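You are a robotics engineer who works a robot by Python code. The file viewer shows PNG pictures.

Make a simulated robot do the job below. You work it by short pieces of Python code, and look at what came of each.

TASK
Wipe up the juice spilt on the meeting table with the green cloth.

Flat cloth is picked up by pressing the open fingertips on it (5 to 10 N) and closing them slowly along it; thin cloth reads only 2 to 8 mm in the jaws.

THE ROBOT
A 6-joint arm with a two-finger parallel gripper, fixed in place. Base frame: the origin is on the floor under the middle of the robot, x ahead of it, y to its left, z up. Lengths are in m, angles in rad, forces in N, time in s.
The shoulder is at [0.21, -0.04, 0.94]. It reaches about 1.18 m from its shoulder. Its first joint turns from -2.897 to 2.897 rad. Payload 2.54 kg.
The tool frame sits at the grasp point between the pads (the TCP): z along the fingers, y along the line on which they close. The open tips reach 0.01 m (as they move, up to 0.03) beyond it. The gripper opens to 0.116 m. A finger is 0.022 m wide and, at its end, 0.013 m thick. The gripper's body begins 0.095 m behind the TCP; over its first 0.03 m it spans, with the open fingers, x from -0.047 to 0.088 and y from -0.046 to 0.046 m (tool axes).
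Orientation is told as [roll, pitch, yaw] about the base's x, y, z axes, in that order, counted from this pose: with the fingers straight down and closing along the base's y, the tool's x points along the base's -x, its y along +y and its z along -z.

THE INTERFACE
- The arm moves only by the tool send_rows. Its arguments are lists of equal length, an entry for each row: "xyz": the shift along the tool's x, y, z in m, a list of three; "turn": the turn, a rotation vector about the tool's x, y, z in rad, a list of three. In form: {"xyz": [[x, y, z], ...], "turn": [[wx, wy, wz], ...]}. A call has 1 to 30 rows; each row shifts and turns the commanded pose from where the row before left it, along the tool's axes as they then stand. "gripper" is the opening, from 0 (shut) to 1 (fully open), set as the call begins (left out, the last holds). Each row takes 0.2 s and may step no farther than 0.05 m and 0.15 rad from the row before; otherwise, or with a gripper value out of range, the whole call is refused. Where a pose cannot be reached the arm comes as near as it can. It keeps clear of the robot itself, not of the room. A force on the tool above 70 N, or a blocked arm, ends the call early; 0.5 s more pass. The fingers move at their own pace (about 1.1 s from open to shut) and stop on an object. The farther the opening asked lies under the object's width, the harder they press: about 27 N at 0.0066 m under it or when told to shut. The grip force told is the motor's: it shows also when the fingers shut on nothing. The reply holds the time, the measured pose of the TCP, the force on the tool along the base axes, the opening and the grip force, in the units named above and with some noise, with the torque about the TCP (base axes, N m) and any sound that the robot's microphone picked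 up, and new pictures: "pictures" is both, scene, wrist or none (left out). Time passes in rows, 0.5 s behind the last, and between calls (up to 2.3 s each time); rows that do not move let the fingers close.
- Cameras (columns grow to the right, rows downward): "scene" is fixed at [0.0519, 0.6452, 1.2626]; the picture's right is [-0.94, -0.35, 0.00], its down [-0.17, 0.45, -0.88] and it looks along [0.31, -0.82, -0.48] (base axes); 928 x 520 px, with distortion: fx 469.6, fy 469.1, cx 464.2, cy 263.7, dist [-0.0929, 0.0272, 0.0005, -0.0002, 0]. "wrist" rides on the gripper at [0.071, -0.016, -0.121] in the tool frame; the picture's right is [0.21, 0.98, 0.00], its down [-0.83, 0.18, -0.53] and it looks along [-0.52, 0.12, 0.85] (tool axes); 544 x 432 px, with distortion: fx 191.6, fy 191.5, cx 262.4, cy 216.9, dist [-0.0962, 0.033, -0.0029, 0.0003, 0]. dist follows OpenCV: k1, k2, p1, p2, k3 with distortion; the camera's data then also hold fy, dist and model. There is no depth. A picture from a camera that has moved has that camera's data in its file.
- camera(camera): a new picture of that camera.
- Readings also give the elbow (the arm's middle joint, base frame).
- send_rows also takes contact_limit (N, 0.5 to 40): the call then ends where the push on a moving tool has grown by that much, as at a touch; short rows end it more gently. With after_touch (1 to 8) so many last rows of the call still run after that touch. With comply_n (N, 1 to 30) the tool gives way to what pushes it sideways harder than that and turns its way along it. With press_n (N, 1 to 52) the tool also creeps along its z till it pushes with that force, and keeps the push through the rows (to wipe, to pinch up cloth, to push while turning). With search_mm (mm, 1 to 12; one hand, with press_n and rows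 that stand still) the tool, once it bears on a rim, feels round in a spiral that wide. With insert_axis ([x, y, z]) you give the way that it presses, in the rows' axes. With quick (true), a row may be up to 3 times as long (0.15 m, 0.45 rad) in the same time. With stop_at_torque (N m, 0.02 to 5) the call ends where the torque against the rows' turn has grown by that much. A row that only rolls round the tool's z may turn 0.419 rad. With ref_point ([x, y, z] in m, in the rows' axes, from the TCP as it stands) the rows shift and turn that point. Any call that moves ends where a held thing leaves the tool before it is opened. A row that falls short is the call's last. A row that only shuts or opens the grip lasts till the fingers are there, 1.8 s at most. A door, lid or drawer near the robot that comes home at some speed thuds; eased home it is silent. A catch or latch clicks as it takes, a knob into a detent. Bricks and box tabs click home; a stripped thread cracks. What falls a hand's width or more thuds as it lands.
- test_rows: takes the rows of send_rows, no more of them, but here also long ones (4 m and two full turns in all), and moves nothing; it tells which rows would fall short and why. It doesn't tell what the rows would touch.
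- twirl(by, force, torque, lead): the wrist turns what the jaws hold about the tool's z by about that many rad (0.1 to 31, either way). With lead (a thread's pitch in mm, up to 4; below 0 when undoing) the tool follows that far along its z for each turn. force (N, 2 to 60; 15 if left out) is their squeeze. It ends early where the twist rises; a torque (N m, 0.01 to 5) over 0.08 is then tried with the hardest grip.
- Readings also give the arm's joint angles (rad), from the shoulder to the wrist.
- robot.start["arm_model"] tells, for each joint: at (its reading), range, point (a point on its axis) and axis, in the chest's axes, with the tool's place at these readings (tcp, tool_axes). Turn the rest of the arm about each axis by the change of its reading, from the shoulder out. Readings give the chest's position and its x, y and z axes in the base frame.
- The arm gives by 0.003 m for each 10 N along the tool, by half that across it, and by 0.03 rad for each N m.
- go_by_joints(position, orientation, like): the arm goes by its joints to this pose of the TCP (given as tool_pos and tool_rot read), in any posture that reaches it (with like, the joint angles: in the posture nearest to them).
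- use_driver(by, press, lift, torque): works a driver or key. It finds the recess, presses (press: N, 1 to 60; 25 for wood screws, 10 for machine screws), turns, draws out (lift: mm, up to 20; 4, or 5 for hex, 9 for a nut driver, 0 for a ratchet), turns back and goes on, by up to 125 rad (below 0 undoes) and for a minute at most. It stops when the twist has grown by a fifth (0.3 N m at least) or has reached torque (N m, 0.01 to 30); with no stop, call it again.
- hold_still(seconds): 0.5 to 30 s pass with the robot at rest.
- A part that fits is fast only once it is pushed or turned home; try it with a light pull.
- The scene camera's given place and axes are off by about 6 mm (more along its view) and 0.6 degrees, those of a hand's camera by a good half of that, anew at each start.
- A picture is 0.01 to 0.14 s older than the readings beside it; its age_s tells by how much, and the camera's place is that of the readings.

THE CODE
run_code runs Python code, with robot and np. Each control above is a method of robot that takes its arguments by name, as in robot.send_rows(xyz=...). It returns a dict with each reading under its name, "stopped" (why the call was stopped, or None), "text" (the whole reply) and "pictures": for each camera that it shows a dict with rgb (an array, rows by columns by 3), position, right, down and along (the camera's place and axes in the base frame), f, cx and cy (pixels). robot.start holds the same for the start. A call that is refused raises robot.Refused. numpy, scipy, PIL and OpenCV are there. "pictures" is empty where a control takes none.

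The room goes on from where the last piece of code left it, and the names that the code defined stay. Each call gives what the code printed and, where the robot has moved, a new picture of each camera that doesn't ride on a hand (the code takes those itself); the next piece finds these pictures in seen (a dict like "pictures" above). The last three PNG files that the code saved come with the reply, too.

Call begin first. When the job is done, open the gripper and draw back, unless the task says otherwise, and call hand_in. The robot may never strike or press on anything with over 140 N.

Request:
begin()

```text
The code runs in /workdir/runs/start0.
t: 0.0
tool_pos: [0.4064, 0.1157, 0.9772]
tool_rot: [-0.001, -0.002, 0.0]
contact_force: [-0.7, 0.5, 0.8]
torque: [0.0, -0.01, 0.01]
grip_width: 0.1159
grasp_force: 0.1
joint angles: [-0.675, -0.55, 0.0, 1.819, 0.0, 1.569, 0.677]
elbow: [0.0264, -0.187, 1.3209]
chest position: [0.2105, 0.0009, 0.9388]
chest axes: [[1.0, 0.0, -0.0004], [0.0, 1.0, 0.0002], [0.0004, -0.0002, 1.0]]
at 0 s; pictures: scene
```

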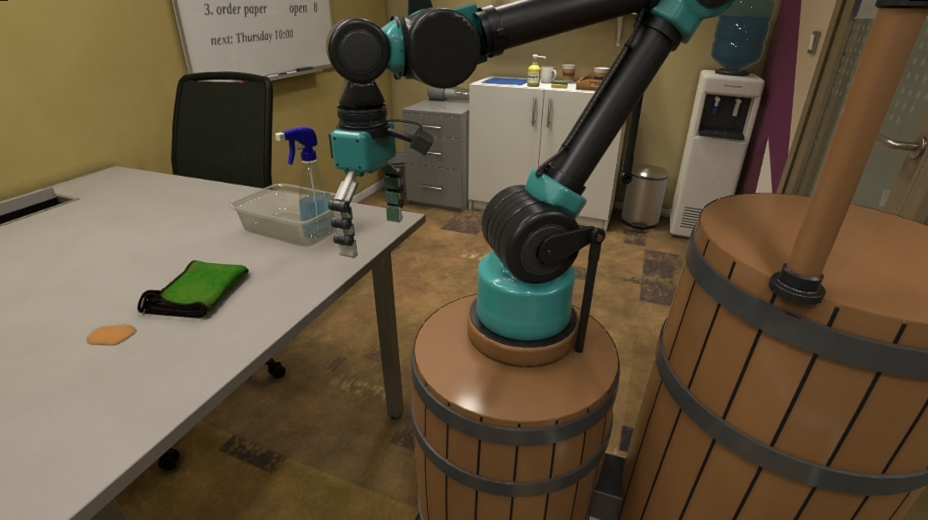

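```python
from PIL import Image
import cv2
print({k:v for k,v in robot.start.items() if k not in('pictures',)})
r=robot.camera(camera='wrist')
print(r['text'])
p=r['pictures']['wrist']
print({k:v for k,v in p.items() if k!='rgb'})
Image.fromarray(p['rgb']).resize((1088,864),Image.LANCZOS).save('w.png')
s=robot.camera(camera='scene')['pictures']['scene']
print({k:v for k,v in s.items() if k!='rgb'})
Image.fromarray(s['rgb'][150:400,40:440]).resize((1600,1000),Image.LANCZOS).save('s.png')
```

```text
{'stopped': None, 'text': 't: 0.0\ntool_pos: [0.4064, 0.1157, 0.9772]\ntool_rot: [-0.001, -0.002, 0.0]\ncontact_force: [-0.7, 0.5, 0.8]\ntorque: [0.0, -0.01, 0.01]\ngrip_width: 0.1159\ngrasp_force: 0.1\njoint angles: [-0.675, -0.55, 0.0, 1.819, 0.0, 1.569, 0.677]\nelbow: [0.0264, -0.187, 1.3209]\nchest position: [0.2105, 0.0009, 0.9388]\nchest axes: [[1.0, 0.0, -0.0004], [0.0, 1.0, 0.0002], [0.0004, -0.0002, 1.0]]', 't': 0.0, 'tool_pos': [0.4064, 0.1157, 0.9772], 'tool_rot': [-0.001, -0.002, 0.0], 'contact_force': [-0.7, 0.5, 0.8], 'torque': [0.0, -0.01, 0.01], 'grip_width': 0.1159, 'grasp_force': 0.1, 'joint angles': [-0.675, -0.55, 0.0, 1.819, 0.0, 1.569, 0.677], 'elbow': [0.0264, -0.187, 1.3209], 'chest position': [0.2105, 0.0009, 0.9388], 'chest axes': [[1.0, 0.0, -0.0004], [0.0, 1.0, 0.0002], [0.0004, -0.0002, 1.0]], 'arm_model': {'at': [-0.67632, -0.54943, 0.0, 1.81863, -0.00052, 1.56957, 0.67632], 'range': [[-2.86234, 2.86234], [-0.90757, 1.46608], [0.0, 0.0], [0.48869, 2.9147], [-2.86234, 2.86234], [-2.00713, 2.00713], [-3.00197, 3.00197]], 'point': [[-0.0003, -0.0398, -0.1592], [-0.0004, -0.0398, 0.0008], [-0.0549, -0.0834, 0.1147], [-0.1819, -0.1852, 0.3804], [0.1166, 0.0543, 0.2837], [0.1946, 0.1169, 0.2837], [0.1947, 0.1169, 0.2187]], 'axis': [[0.0004, -0.0002, -1.0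], [0.0, 0.0, 0.0], [0.0, 0.0, 0.0], [0.0, 0.0, 0.0], [0.7799, 0.6259, 0.0002], [-0.6259, 0.7799, -0.001], [0.0018, 0.0002, -1.0]], 'slides': [False, False, False, False, False, False, False], 'tcp': [0.195, 0.1169, 0.0387], 'tool_axes': [[-1.0, 0.0001, -0.0018], [0.0001, 1.0, 0.0002], [0.0018, 0.0002, -1.0]]}}
taken
{'position': array([0.3348, 0.1013, 1.097 ]), 'right': array([-2.160e-01,  9.764e-01, -2.000e-04]), 'down': array([0.8249, 0.1825, 0.5349]), 'along': array([ 0.5223,  0.1154, -0.8449]), 'f': 191.6, 'cx': 262.4, 'cy': 216.9, 'fy': 191.5, 'dist': array([-0.0962,  0.033 , -0.0029,  0.0003,  0.    ]), 'model': 'radial', 'age_s': 0.027}
{'position': array([0.0519, 0.6452, 1.2626]), 'right': array([-0.9352, -0.3541,  0.    ]), 'down': array([-0.1704,  0.4499, -0.8767]), 'along': array([ 0.3104, -0.8199, -0.4811]), 'f': 469.6, 'cx': 464.2, 'cy': 263.7, 'fy': 469.1, 'dist': array([-0.0929,  0.0272,  0.0005, -0.0002,  0.    ]), 'model': 'radial', 'age_s': 0.034}
at 0 s; pictures: w.png, s.png
```

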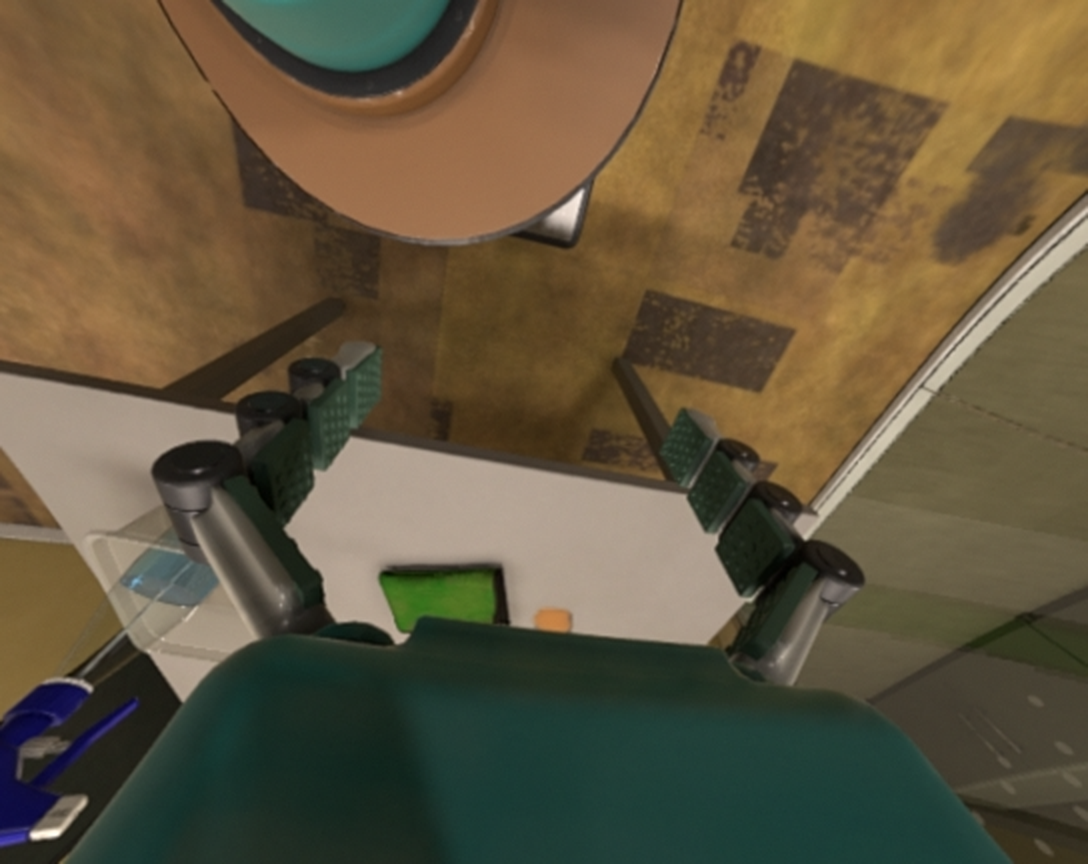

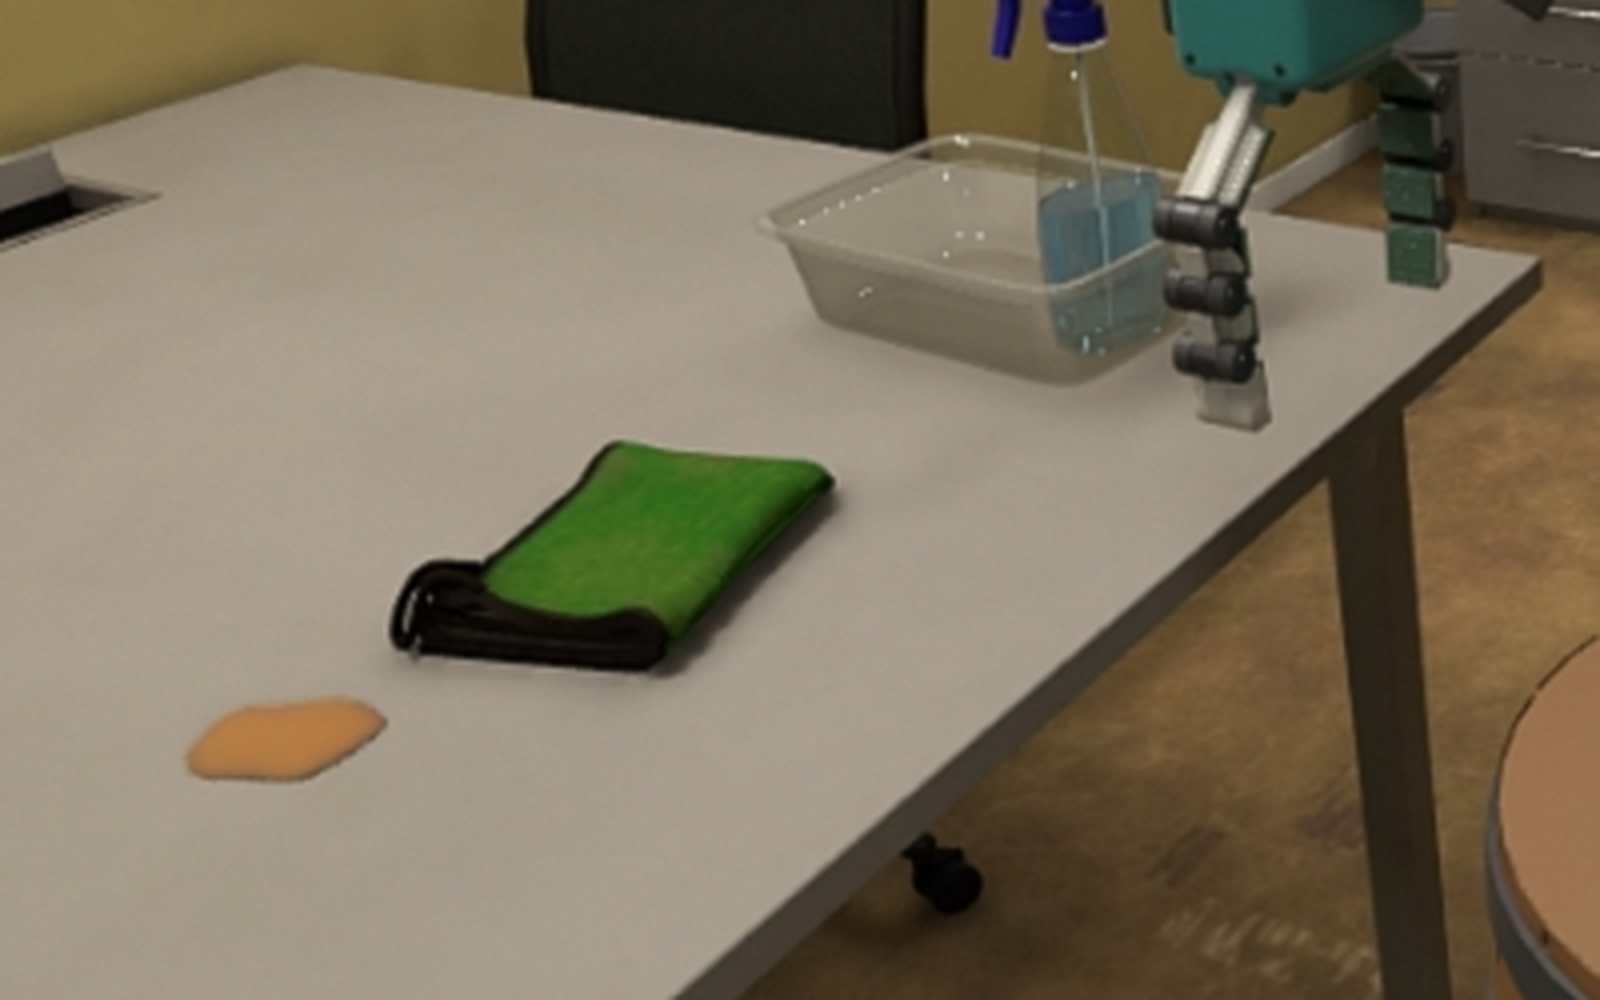

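```python
from scipy.spatial.transform import Rotation as Rot
np.set_printoptions(precision=4,suppress=True)
def K(p): return np.array([[p['f'],0,p['cx']],[0,p['fy'],p['cy']],[0,0,1]])
def ray(p,u,v):
    n=cv2.undistortPointsIter(np.array([[[u,v]]],float),K(p),np.array(p['dist'],float),None,None,(3,100,1e-9))[0,0]
    d=n[0]*np.array(p['right'])+n[1]*np.array(p['down'])+np.array(p['along'])
    return np.array(p['position']),d/np.linalg.norm(d)
def onz(p,u,v,z):
    o,d=ray(p,u,v); return o+d*(z-o[2])/d[2]
def tri(*obs):
    A=np.zeros((3,3));b=np.zeros(3);rs=[]
    for p,u,v in obs:
        o,d=ray(p,u,v);M=np.eye(3)-np.outer(d,d);A+=M;b+=M@o;rs.append((o,M))
    x=np.linalg.solve(A,b)
    return x,[np.linalg.norm(M@(x-o)) for o,M in rs]
def proj(p,X):
    X=np.atleast_2d(X)-np.array(p['position'])
    Xc=np.stack([X@np.array(p['right']),X@np.array(p['down']),X@np.array(p['along'])],1)
    return cv2.projectPoints(Xc,np.zeros(3),np.zeros(3),K(p),np.array(p['dist'],float))[0][:,0]
R0=np.diag([-1.,1,-1])
def Rof(rpy): return Rot.from_euler('xyz',rpy).as_matrix()@R0
w0=p;s0=s
print(tri((s0,111,335),(w0,276.5,310)))
print(tri((s0,248,270),(w0,190,287)))
print(tri((s0,205,317),(w0,251,284)))
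for uv in [(425,214),(300,330),(120,480),(115,166)]:
    print(onz(s0,*uv,0.74))
```

```text
(array([0.8771, 0.2665, 0.7586]), [np.float64(0.002434200068802656), np.float64(0.0024342000688029057)])
(array([0.7924, 0.0037, 0.7751]), [np.float64(0.00104878243796109), np.float64(0.0010487824379612468)])
(array([0.7526, 0.1625, 0.766 ]), [np.float64(0.0008487114783444724), np.float64(0.000848711478344362)])
[ 0.5996 -0.4834  0.74  ]
[0.5837 0.1023 0.74  ]
[0.6002 0.459  0.74  ]
[ 2.0053 -0.5163  0.74  ]
at 0 s; pictures: none, as the robot has not moved
```

```python
last=dict(robot.start)
def st(r):
    global last
    last=r
    print('t',r['t'],'pos',r['tool_pos'],'rot',r['tool_rot'],'F',r['contact_force'],'T',r['torque'],'w',r['grip_width'],'gf',r['grasp_force'],'stopped',r['stopped'])
    for l in r['text'].split('\n'):
        if not any(l.startswith(k) for k in('t:','tool_pos','tool_rot','contact_force','torque','grip_width','grasp_force','joint angles','elbow','chest')): print('  |',l)
    return r
def rows_to(pos,rpy=None,step=0.03,astep=0.1,frm=None,n=None):
    P=np.array(last['tool_pos']) if frm is None else np.array(frm[0]); R=Rof(last['tool_rot']) if frm is None else frm[1]
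    R1=R if rpy is None else Rof(rpy)
    w=Rot.from_matrix(R.T@R1).as_rotvec(); d=np.array(pos)-P
    if n is None: n=int(max(1,np.ceil(np.linalg.norm(d)/step),np.ceil(np.linalg.norm(w)/astep)))
    xyz=[];turn=[]
    for i in range(n):
        xyz.append((R.T@d/n).tolist());turn.append((w/n).tolist());R=R@Rot.from_rotvec(w/n).as_matrix()
    return xyz,turn
def goto(pos,rpy=None,step=0.03,astep=0.1,**kw):
    xyz,turn=rows_to(pos,rpy,step,astep)
    for i in range(0,len(xyz),30):
        r=st(robot.send_rows(xyz=xyz[i:i+30],turn=turn[i:i+30],**kw))
        if r['stopped']: break
    return r
def shot(name='w.png',cam='wrist',box=None,k=2):
    p=robot.camera(camera=cam)['pictures'][cam]
    im=Image.fromarray(p['rgb'])
    if box: im=im.crop(box)
    im.resize((int(im.width*k),int(im.height*k)),Image.LANCZOS).save(name)
    return p
goto([0.76,0.15,0.95],[0,0,0])
w1=shot()
```

```text
t 3.5 pos [0.7592, 0.154, 0.9504] rot [-0.001, -0.001, 0.0] F [0.6, -0.4, 0.3] T [0.01, -0.01, 0.01] w 0.1159 gf 0.1 stopped None
  | joints allow a turn about the tool's z of: [2.618, -3.316]
at 4 s; pictures: scene, w.png
```

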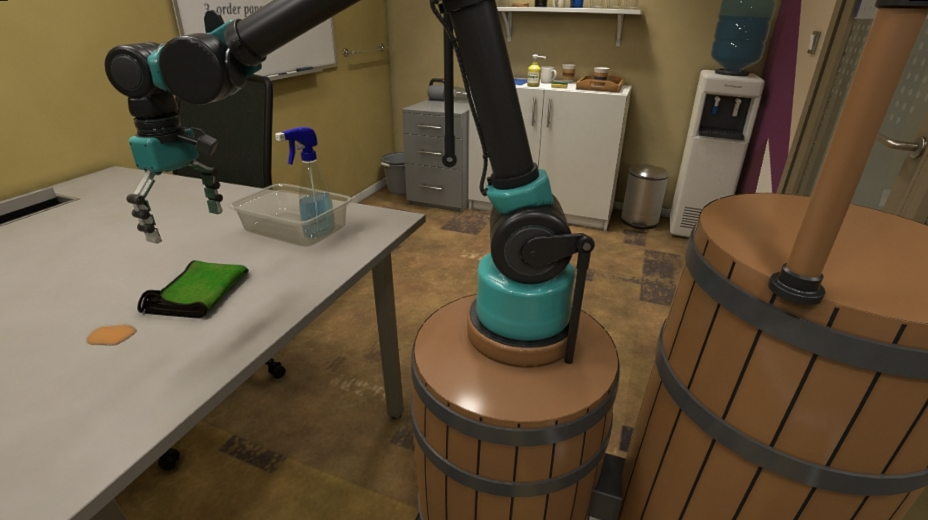

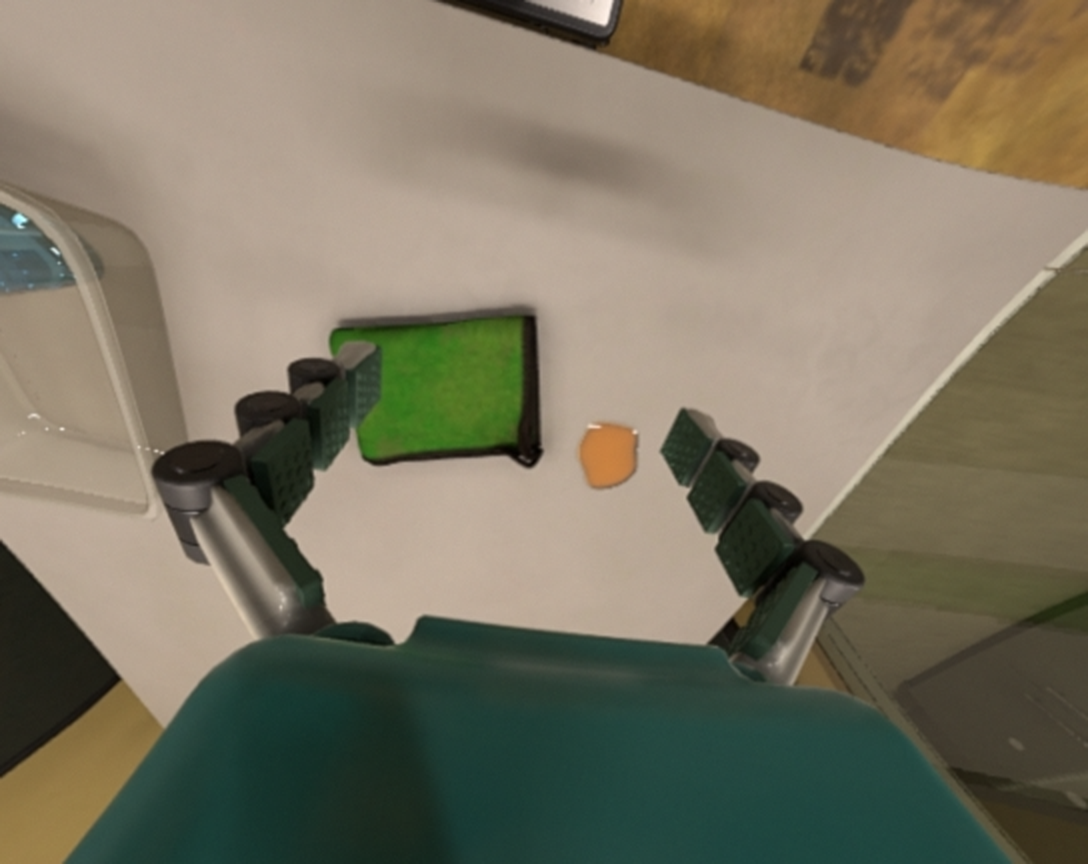

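```python
def topdown(p,z,x0=0.65,x1=1.05,y0=-0.1,y1=0.4,res=0.0005,name=None,grid=True):
    xs=np.arange(x1,x0,-res);ys=np.arange(y1,y0,-res)
    Y,X=np.meshgrid(ys,xs)
    P=np.stack([X.ravel(),Y.ravel(),np.full(X.size,z)],1)-np.array(p['position'])
    a=P@np.array(p['right']);b=P@np.array(p['down']);c=P@np.array(p['along'])
    x=a/c;y=b/c;r2=x*x+y*y;k1,k2,p1,p2,k3=p['dist']
    f=1+k1*r2+k2*r2**2
    u=(x*f+2*p1*x*y+p2*(r2+2*x*x))*p['f']+p['cx'];v=(y*f+p1*(r2+2*y*y)+2*p2*x*y)*p['fy']+p['cy']
    u[c<=0]=-9
    im=cv2.remap(p['rgb'],u.reshape(X.shape).astype('f4'),v.reshape(X.shape).astype('f4'),cv2.INTER_CUBIC)
    raw=im.copy()
    if grid:
        for gx in np.arange(np.ceil(x0/.05)*.05,x1,.05):
            r=int(round((x1-gx)/res));cv2.line(im,(0,r),(im.shape[1],r),(0,0,255),1);cv2.putText(im,'%.2f'%gx,(2,r-2),0,0.4,(255,255,0))
        for gy in np.arange(np.ceil(y0/.05)*.05,y1,.05):
            r=int(round((y1-gy)/res));cv2.line(im,(r,0),(r,im.shape[0]),(0,0,255),1);cv2.putText(im,'%.2f'%gy,(r+2,12),0,0.4,(255,255,0))
    if name: Image.fromarray(im).save(name)
    return raw,X,Y
def orange(rgb):
    a=rgb.astype(float); return (a[...,0]>1.3*a[...,1])&(a[...,0]>1.9*a[...,2])&(a[...,0]>120)
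def cen(p,box):
    m=orange(p['rgb']);mm=np.zeros_like(m);mm[box[1]:box[3],box[0]:box[2]]=m[box[1]:box[3],box[0]:box[2]]
    v,u=np.nonzero(mm);return u.mean(),v.mean(),len(u)
a=cen(s0,(70,315,150,355));b=cen(w1,(280,200,330,255));c=cen(w0,(260,298,295,318));print(a,b,c)
print(tri((s0,*a[:2]),(w1,*b[:2])))
print(tri((s0,*a[:2]),(w1,*b[:2]),(w0,*c[:2])))
print(tri((w1,*b[:2]),(w0,*c[:2])))
print(tri((s0,248,270),(w1,166,166)))
print(tri((s0,205,313),(w1,266,159)))
print(tri((s0,194,261),(w1,186,230)))
topdown(w1,0.755,name='t1.png');topdown(s0,0.755,name='t2.png');
```

```text
(np.float64(110.2394366197183), np.float64(334.50860719874805), 639) (np.float64(303.6732394366197), np.float64(227.02535211267605), 710) (np.float64(276.22289156626505), np.float64(309.82530120481925), 166)
(array([0.8869, 0.2641, 0.7579]), [np.float64(0.0007623885908486107), np.float64(0.0007623885908483945)])
(array([0.886 , 0.2655, 0.7552]), [np.float64(0.0029588324108239753), np.float64(0.002896669649647496), np.float64(0.005233279748732092)])
(array([0.8979, 0.2718, 0.742 ]), [np.float64(0.000502050575472206), np.float64(0.0005020505754722143)])
(array([ 0.8117, -0.006 ,  0.7629]), [np.float64(0.005785739618273437), np.float64(0.0057857396182735615)])
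(array([0.7654, 0.1561, 0.7666]), [np.float64(0.004690960113500948), np.float64(0.004690960113500979)])
(array([0.9145, 0.04  , 0.7918]), [np.float64(0.004809035996176497), np.float64(0.004809035996176484)])
at 4 s; pictures: t1.png, t2.png
```

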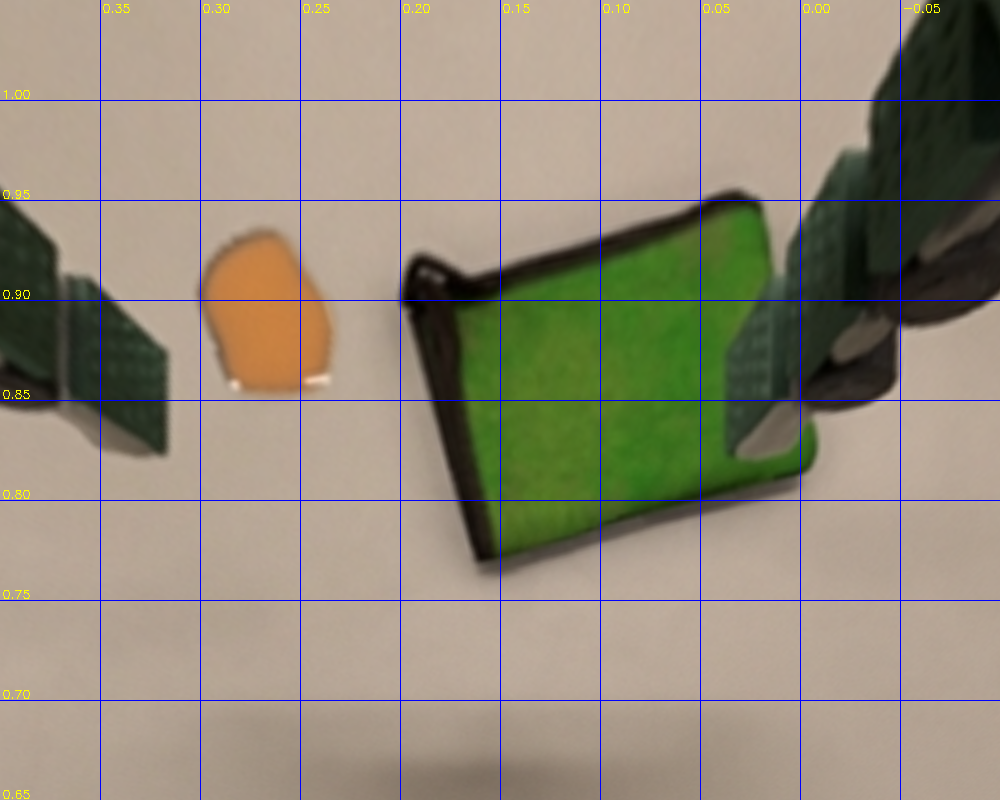

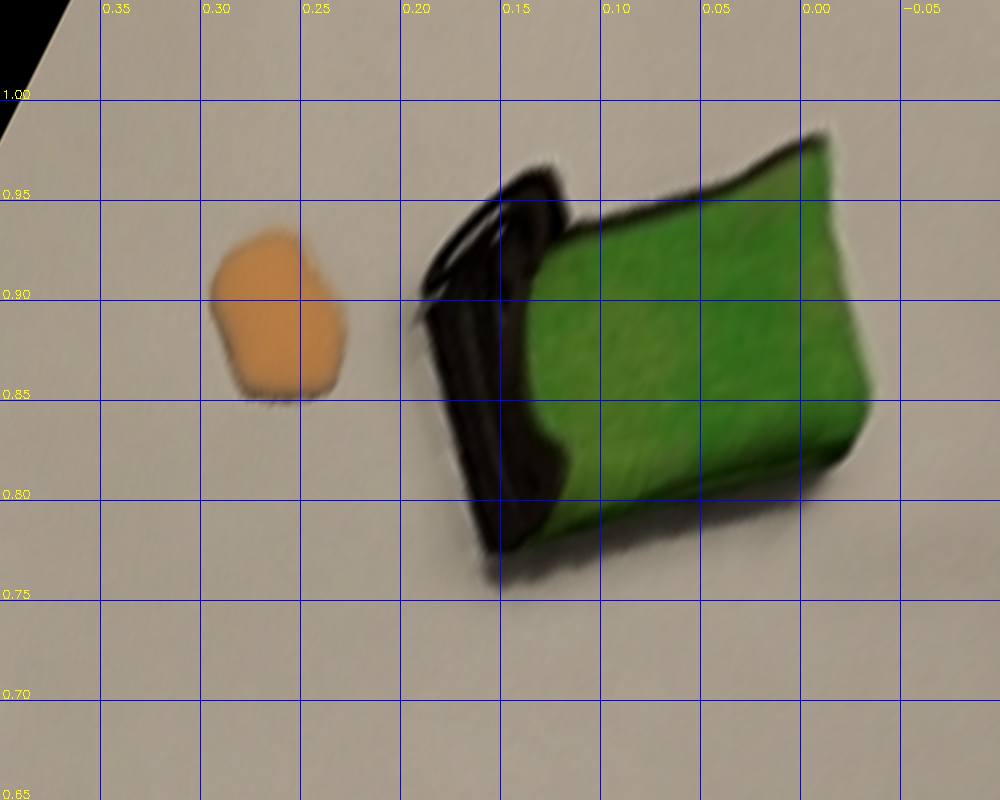

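```python
goto([0.845,0.095,0.87],[0,0,0.25])
w2=shot(k=2.5)
topdown(w2,0.77,name='t1.png');
s1=shot('s.png','scene',(60,180,300,360),6)
```

```text
t 5.0 pos [0.8445, 0.0925, 0.8705] rot [0.005, 0.003, 0.25] F [-0.7, -0.7, -0.6] T [0.01, -0.02, 0.04] w 0.1159 gf 0.0 stopped None
  | joints allow a turn about the tool's z of: [2.967, -2.967]
at 5 s; pictures: scene, w.png, t1.png, s.png
```

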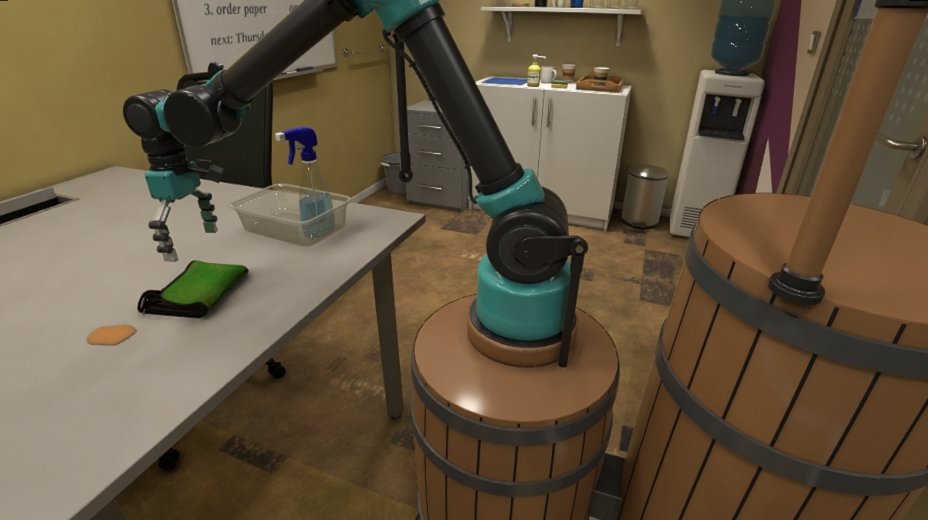

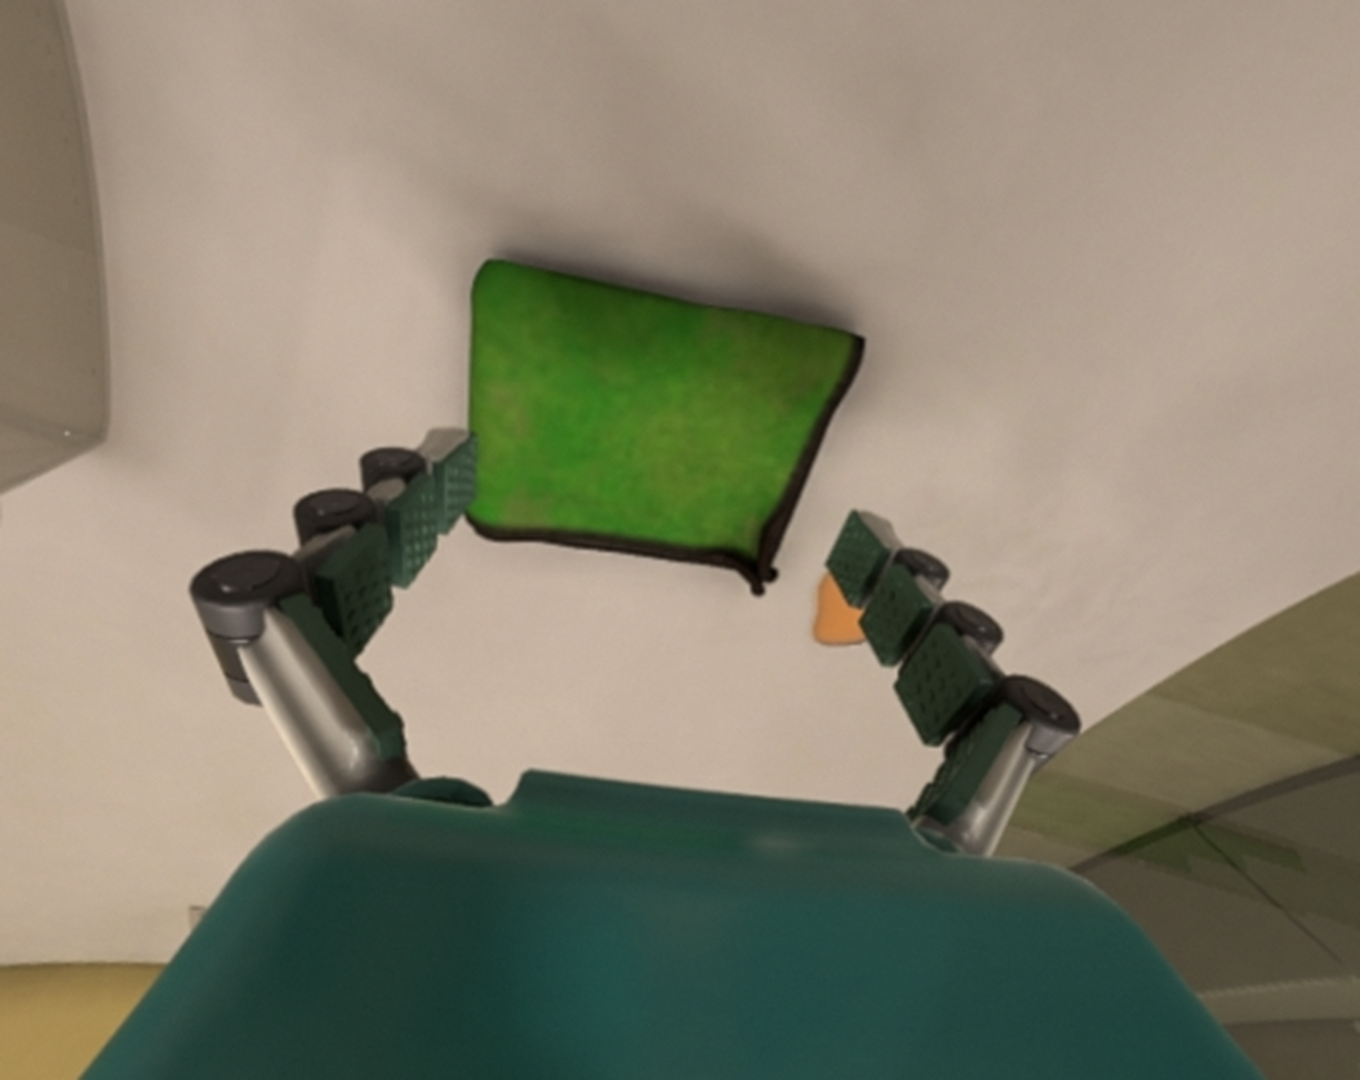

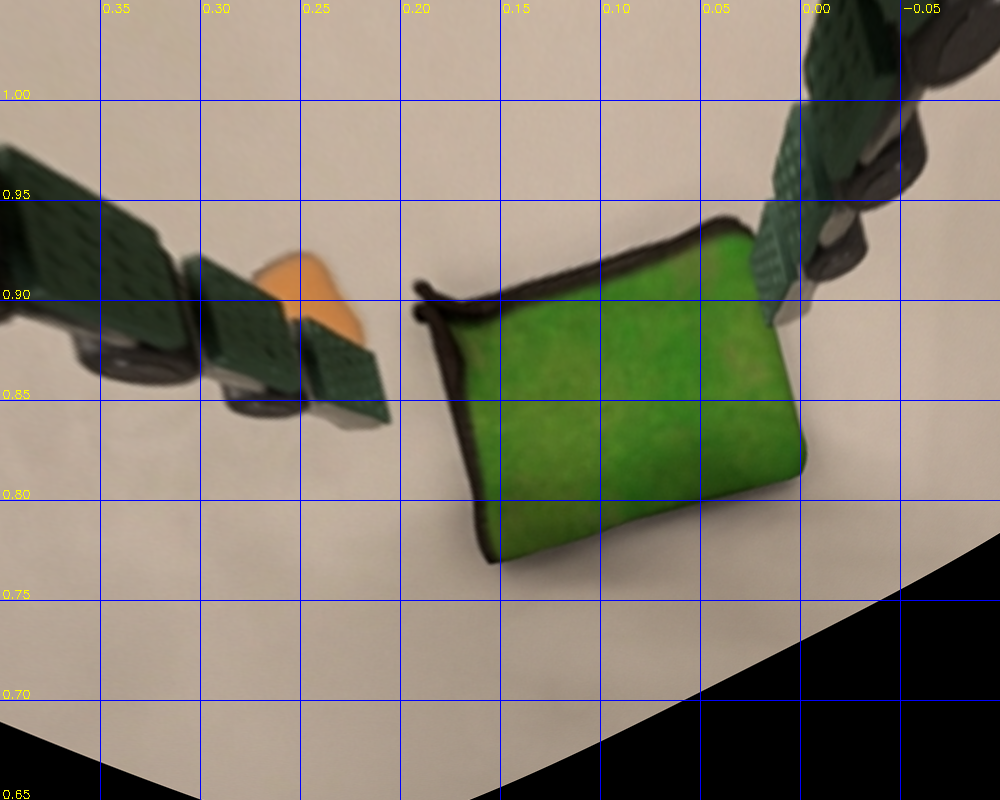

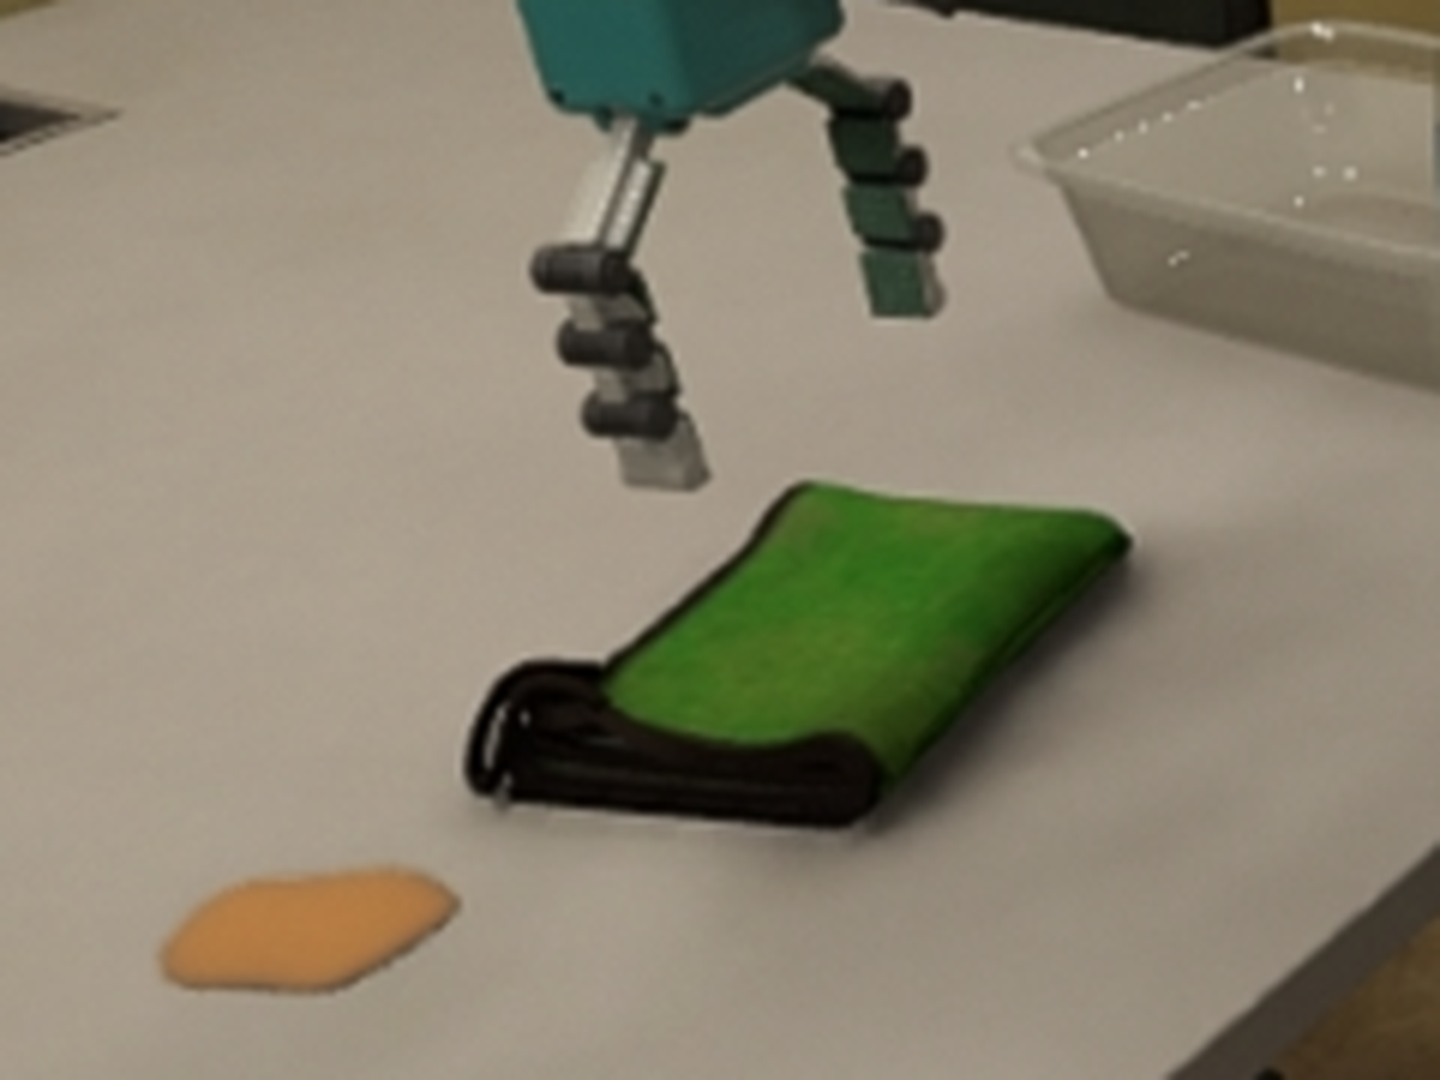

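```python
goto([0.70,0.10,0.86],[0,0,0.25])
goto([0.70,0.10,0.80],[0,0,0.25])
r=st(robot.send_rows(xyz=[[0,0,0.003]]*20,turn=[[0,0,0]]*20,contact_limit=3))
z_open=r['tool_pos'][2]
r=st(robot.hold_still(seconds=0.5))
goto([0.70,0.10,0.81],[0,0,0.25])
st(robot.send_rows(xyz=[[0,0,0]],turn=[[0,0,0]],gripper=0.1))
r=st(robot.send_rows(xyz=[[0,0,0.003]]*20,turn=[[0,0,0]]*20,contact_limit=3))
z_shut=r['tool_pos'][2]
r=st(robot.hold_still(seconds=0.5))
goto([0.70,0.10,0.85],[0,0,0.25])
w3=shot()
```

```text
t 6.6 pos [0.7011, 0.101, 0.8595] rot [-0.004, -0.003, 0.251] F [0.0, 0.3, 0.2] T [-0.02, 0.0, 0.02] w 0.1159 gf 0.0 stopped None
  | joints allow a turn about the tool's z of: [2.967, -2.967]
t 7.5 pos [0.6993, 0.0991, 0.7995] rot [-0.003, -0.003, 0.251] F [0.4, 0.5, 0.3] T [0.02, -0.01, -0.01] w 0.1159 gf 0.1 stopped None
  | joints allow a turn about the tool's z of: [2.967, -2.967]
t 11.1 pos [0.6991, 0.099, 0.7603] rot [0.0, -0.001, 0.25] F [-1.1, -0.1, 1.8] T [0.05, 0.01, -0.03] w 0.1159 gf 0.1 stopped stopped in row 15: the force on the tool changed by as much as was asked; the commanded pose now lies on the row's line, as far along as the tool got
  | joints allow a turn about the tool's z of: [2.967, -2.967]
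  | stopped in row 15: the force on the tool changed by as much as was asked; the commanded pose now lies on the row's line, as far along as the tool got
t 11.6 pos [0.6991, 0.099, 0.7603] rot [0.0, -0.001, 0.25] F [0.3, -0.6, 1.7] T [0.02, 0.02, 0.04] w 0.1159 gf 0.3 stopped None
  | mean force: [-0.56, -0.21, 1.57]
t 13.0 pos [0.701, 0.1012, 0.8084] rot [-0.002, 0.001, 0.25] F [-0.1, 0.0, 0.5] T [-0.02, 0.01, -0.02] w 0.1159 gf 0.1 stopped None
  | joints allow a turn about the tool's z of: [2.967, -2.967]
t 14.4 pos [0.7016, 0.1, 0.808] rot [-0.002, 0.002, 0.25] F [-0.2, 0.0, -0.2] T [0.03, -0.02, -0.01] w 0.0113 gf 0.2 stopped None
  | mean force: [0.13, -0.03, 0.09]
  | joints allow a turn about the tool's z of: [2.967, -2.967]
t 17.3 pos [0.7012, 0.1, 0.7792] rot [-0.002, 0.002, 0.25] F [-0.3, -0.5, -0.3] T [0.05, 0.0, 0.02] w 0.0113 gf 0.0 stopped stopped in row 12: the force on the tool changed by as much as was asked; the commanded pose now lies on the row's line, as far along as the tool got
  | joints allow a turn about the tool's z of: [2.967, -2.967]
  | stopped in row 12: the force on the tool changed by as much as was asked; the commanded pose now lies on the row's line, as far along as the tool got
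t 17.8 pos [0.7012, 0.1, 0.7792] rot [-0.002, 0.002, 0.25] F [-0.3, -0.7, 0.7] T [0.03, 0.02, 0.03] w 0.0113 gf 0.0 stopped None
  | mean force: [-0.49, -0.44, 0.67]
t 18.9 pos [0.6991, 0.1006, 0.8493] rot [-0.002, 0.002, 0.25] F [0.0, 0.1, -1.4] T [0.01, -0.01, -0.02] w 0.0113 gf 0.1 stopped None
  | joints allow a turn about the tool's z of: [2.967, -2.967]
at 19 s; pictures: scene, w.png
```

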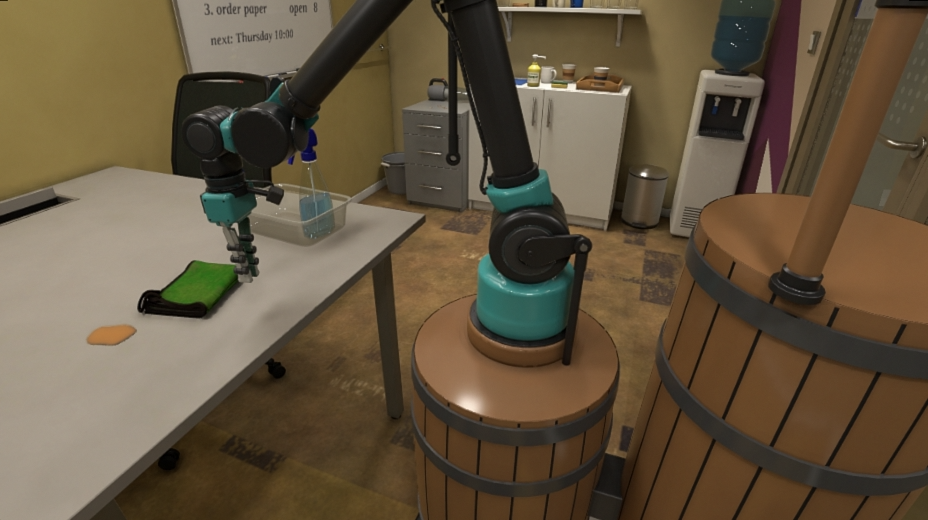

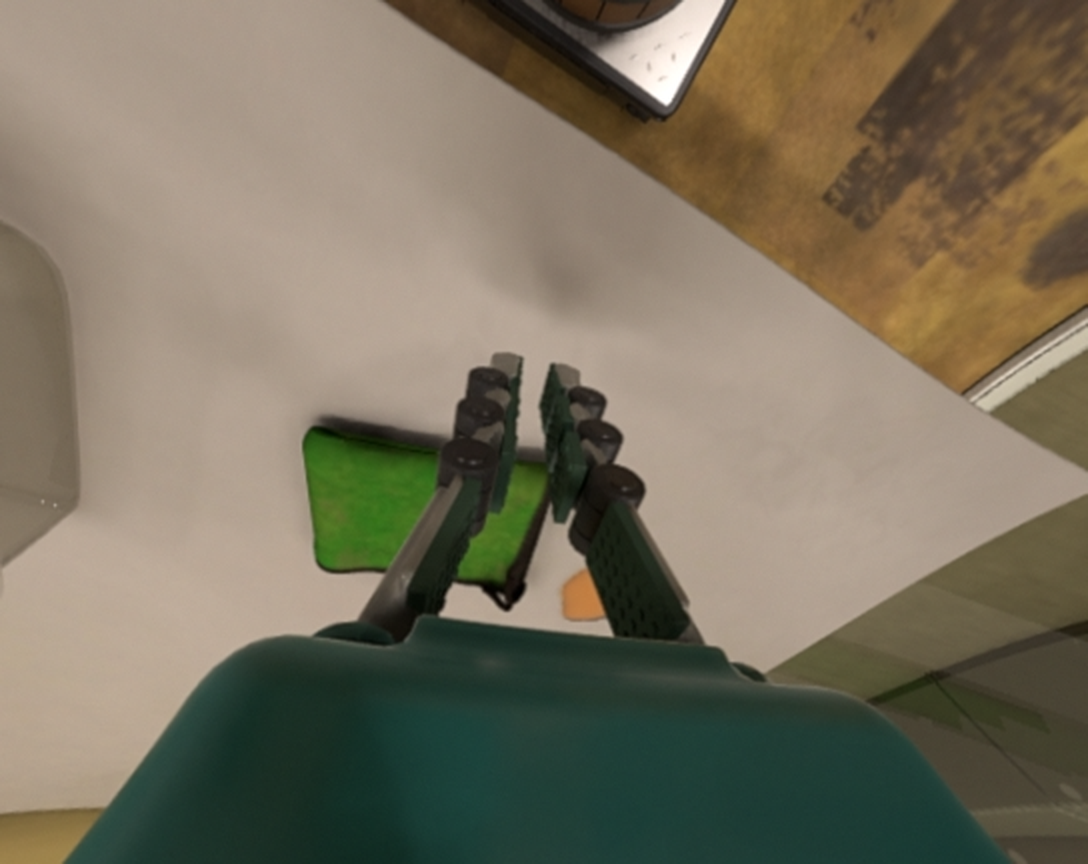

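```python
goto([0.85,0.09,0.85],[0,0,0.25],gripper=0.7)
goto([0.85,0.09,0.815],[0,0,0.25])
r=st(robot.send_rows(xyz=[[0,0,0.003]]*16,turn=[[0,0,0]]*16,contact_limit=4))
Z=lambda n:dict(xyz=[[0,0,0]]*n,turn=[[0,0,0]]*n)
r=st(robot.send_rows(**Z(8),press_n=7))
w4=shot()
s1=shot('s.png','scene',(60,180,300,360),5)
```

```text
t 20.6 pos [0.8504, 0.0879, 0.849] rot [0.003, 0.002, 0.252] F [-0.3, 0.1, 0.8] T [-0.03, -0.02, -0.02] w 0.0815 gf 0.1 stopped None
  | joints allow a turn about the tool's z of: [2.967, -2.967]
t 21.6 pos [0.8508, 0.0905, 0.8165] rot [0.001, 0.0, 0.252] F [0.7, 0.1, 0.2] T [-0.01, -0.01, 0.0] w 0.0815 gf 0.1 stopped None
  | joints allow a turn about the tool's z of: [2.967, -2.967]
t 24.4 pos [0.85, 0.0899, 0.789] rot [0.001, 0.0, 0.252] F [0.3, 0.1, 3.8] T [0.0, -0.05, 0.02] w 0.0821 gf 0.9 stopped stopped in row 11: the force on the tool changed by as much as was asked; the commanded pose now lies on the row's line, as far along as the tool got
  | joints allow a turn about the tool's z of: [2.967, -2.967]
  | stopped in row 11: the force on the tool changed by as much as was asked; the commanded pose now lies on the row's line, as far along as the tool got
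t 26.2 pos [0.8513, 0.0913, 0.7882] rot [0.002, 0.0, 0.246] F [1.4, -0.2, 6.1] T [-0.03, -0.04, 0.02] w 0.081 gf 1.2 stopped None
  | mean force: [0.67, 0.25, 5.42]
  | joints allow a turn about the tool's z of: [2.967, -2.967]
at 27 s; pictures: scene, w.png, s.png
```

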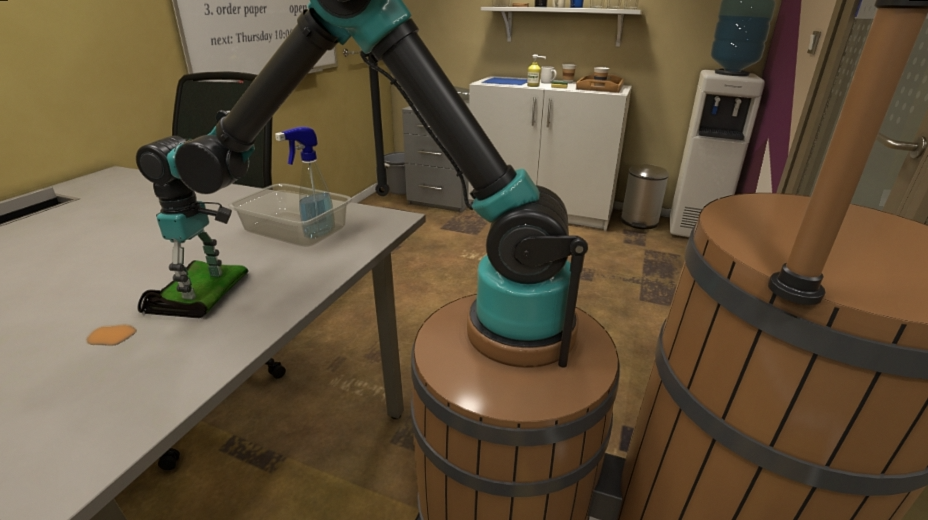

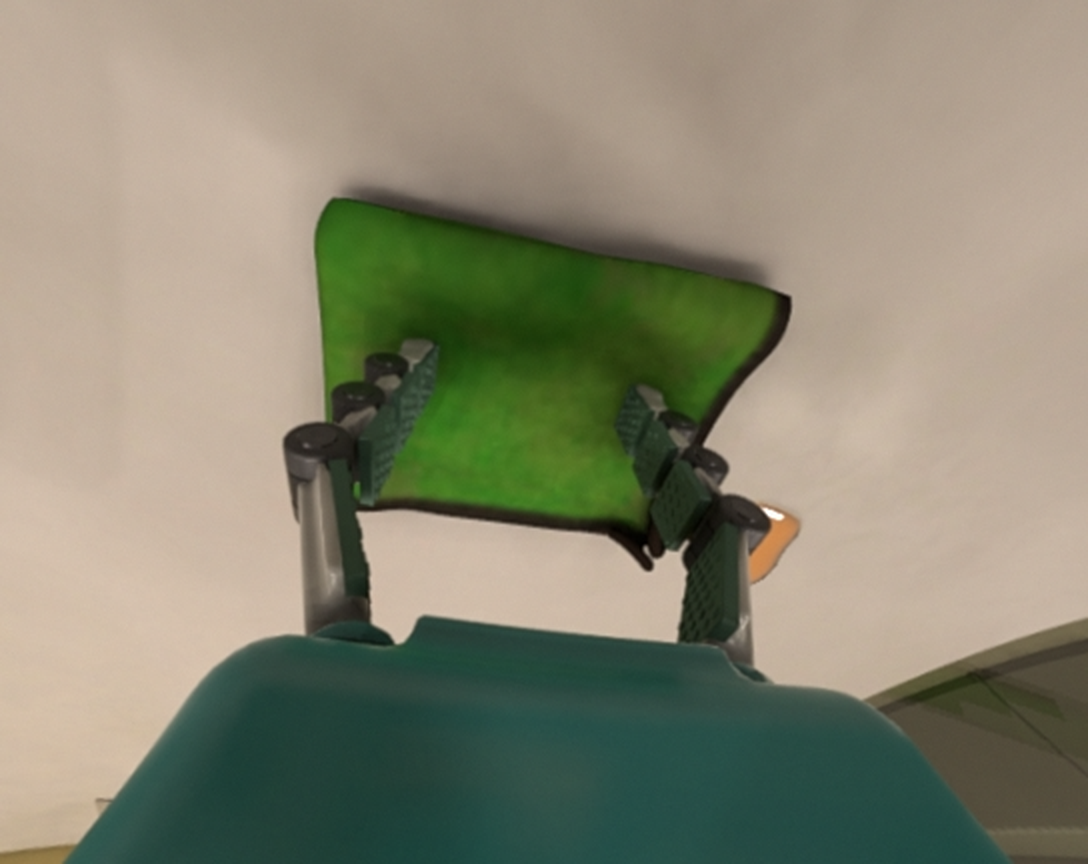

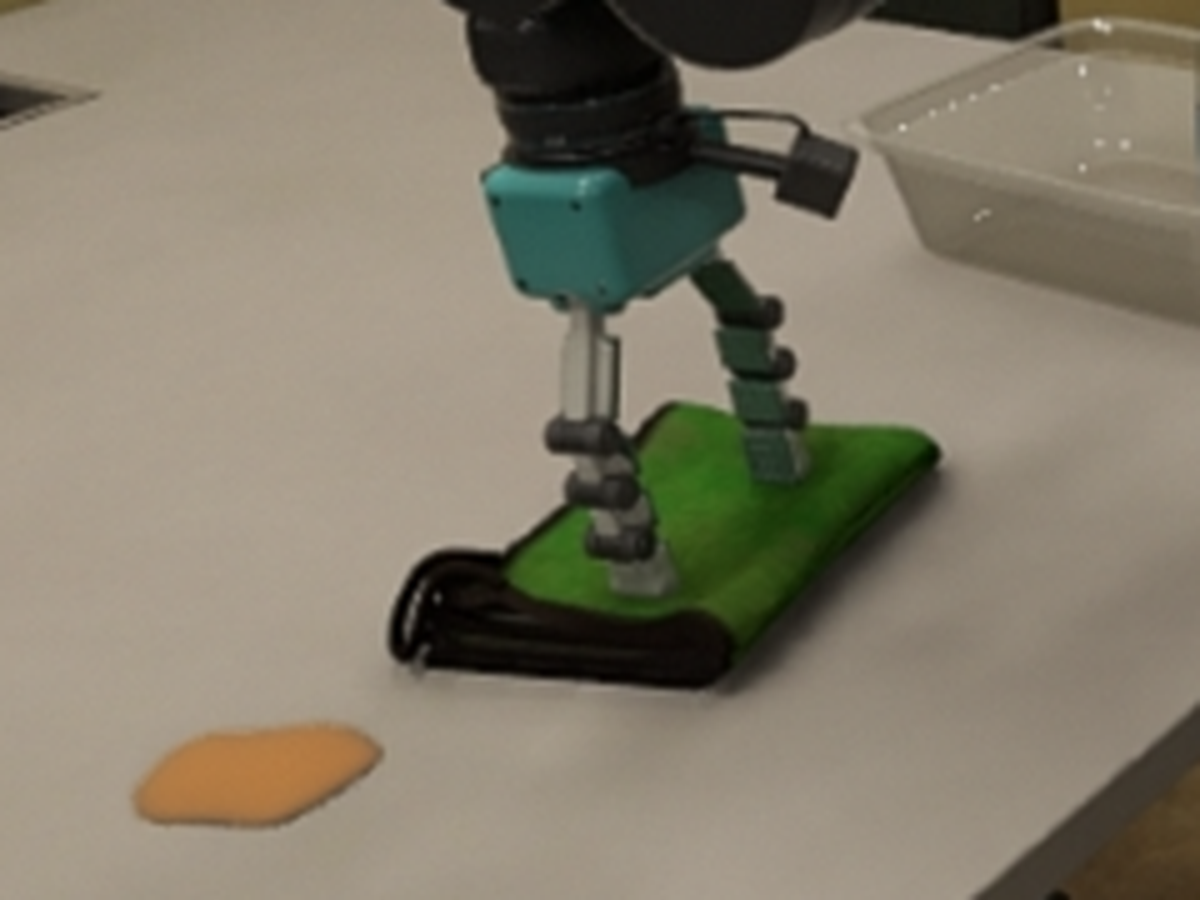

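```python
for g in [0.62,0.54,0.46,0.38]:
    r=st(robot.send_rows(**Z(4),press_n=8,gripper=g))
w4=shot()
s1=shot('s.png','scene',(60,180,300,360),5)
```

```text
t 28.7 pos [0.8494, 0.0915, 0.7887] rot [0.0, -0.002, 0.246] F [1.9, -1.5, 9.5] T [-0.06, -0.07, -0.01] w 0.0714 gf 2.3 stopped None
  | mean force: [0.95, -0.49, 9.69]
  | joints allow a turn about the tool's z of: [2.967, -2.967]
t 30.1 pos [0.8502, 0.0916, 0.7886] rot [0.0, -0.002, 0.246] F [1.3, -1.1, 8.5] T [0.01, -0.01, -0.03] w 0.0624 gf 2.4 stopped None
  | mean force: [0.39, -0.24, 9.72]
  | joints allow a turn about the tool's z of: [2.967, -2.967]
t 31.4 pos [0.8501, 0.0906, 0.7916] rot [-0.002, -0.003, 0.247] F [-1.9, -0.3, 8.4] T [0.0, 0.06, 0.01] w 0.053 gf 1.5 stopped None
  | mean force: [0.16, 0.2, 9.63]
  | joints allow a turn about the tool's z of: [2.967, -2.967]
t 32.5 pos [0.8498, 0.0903, 0.7921] rot [-0.002, -0.001, 0.247] F [0.7, -0.2, 8.6] T [0.0, -0.03, -0.01] w 0.0435 gf 1.5 stopped None
  | mean force: [-0.13, 0.42, 9.11]
  | joints allow a turn about the tool's z of: [2.967, -2.967]
at 33 s; pictures: scene, w.png, s.png
```

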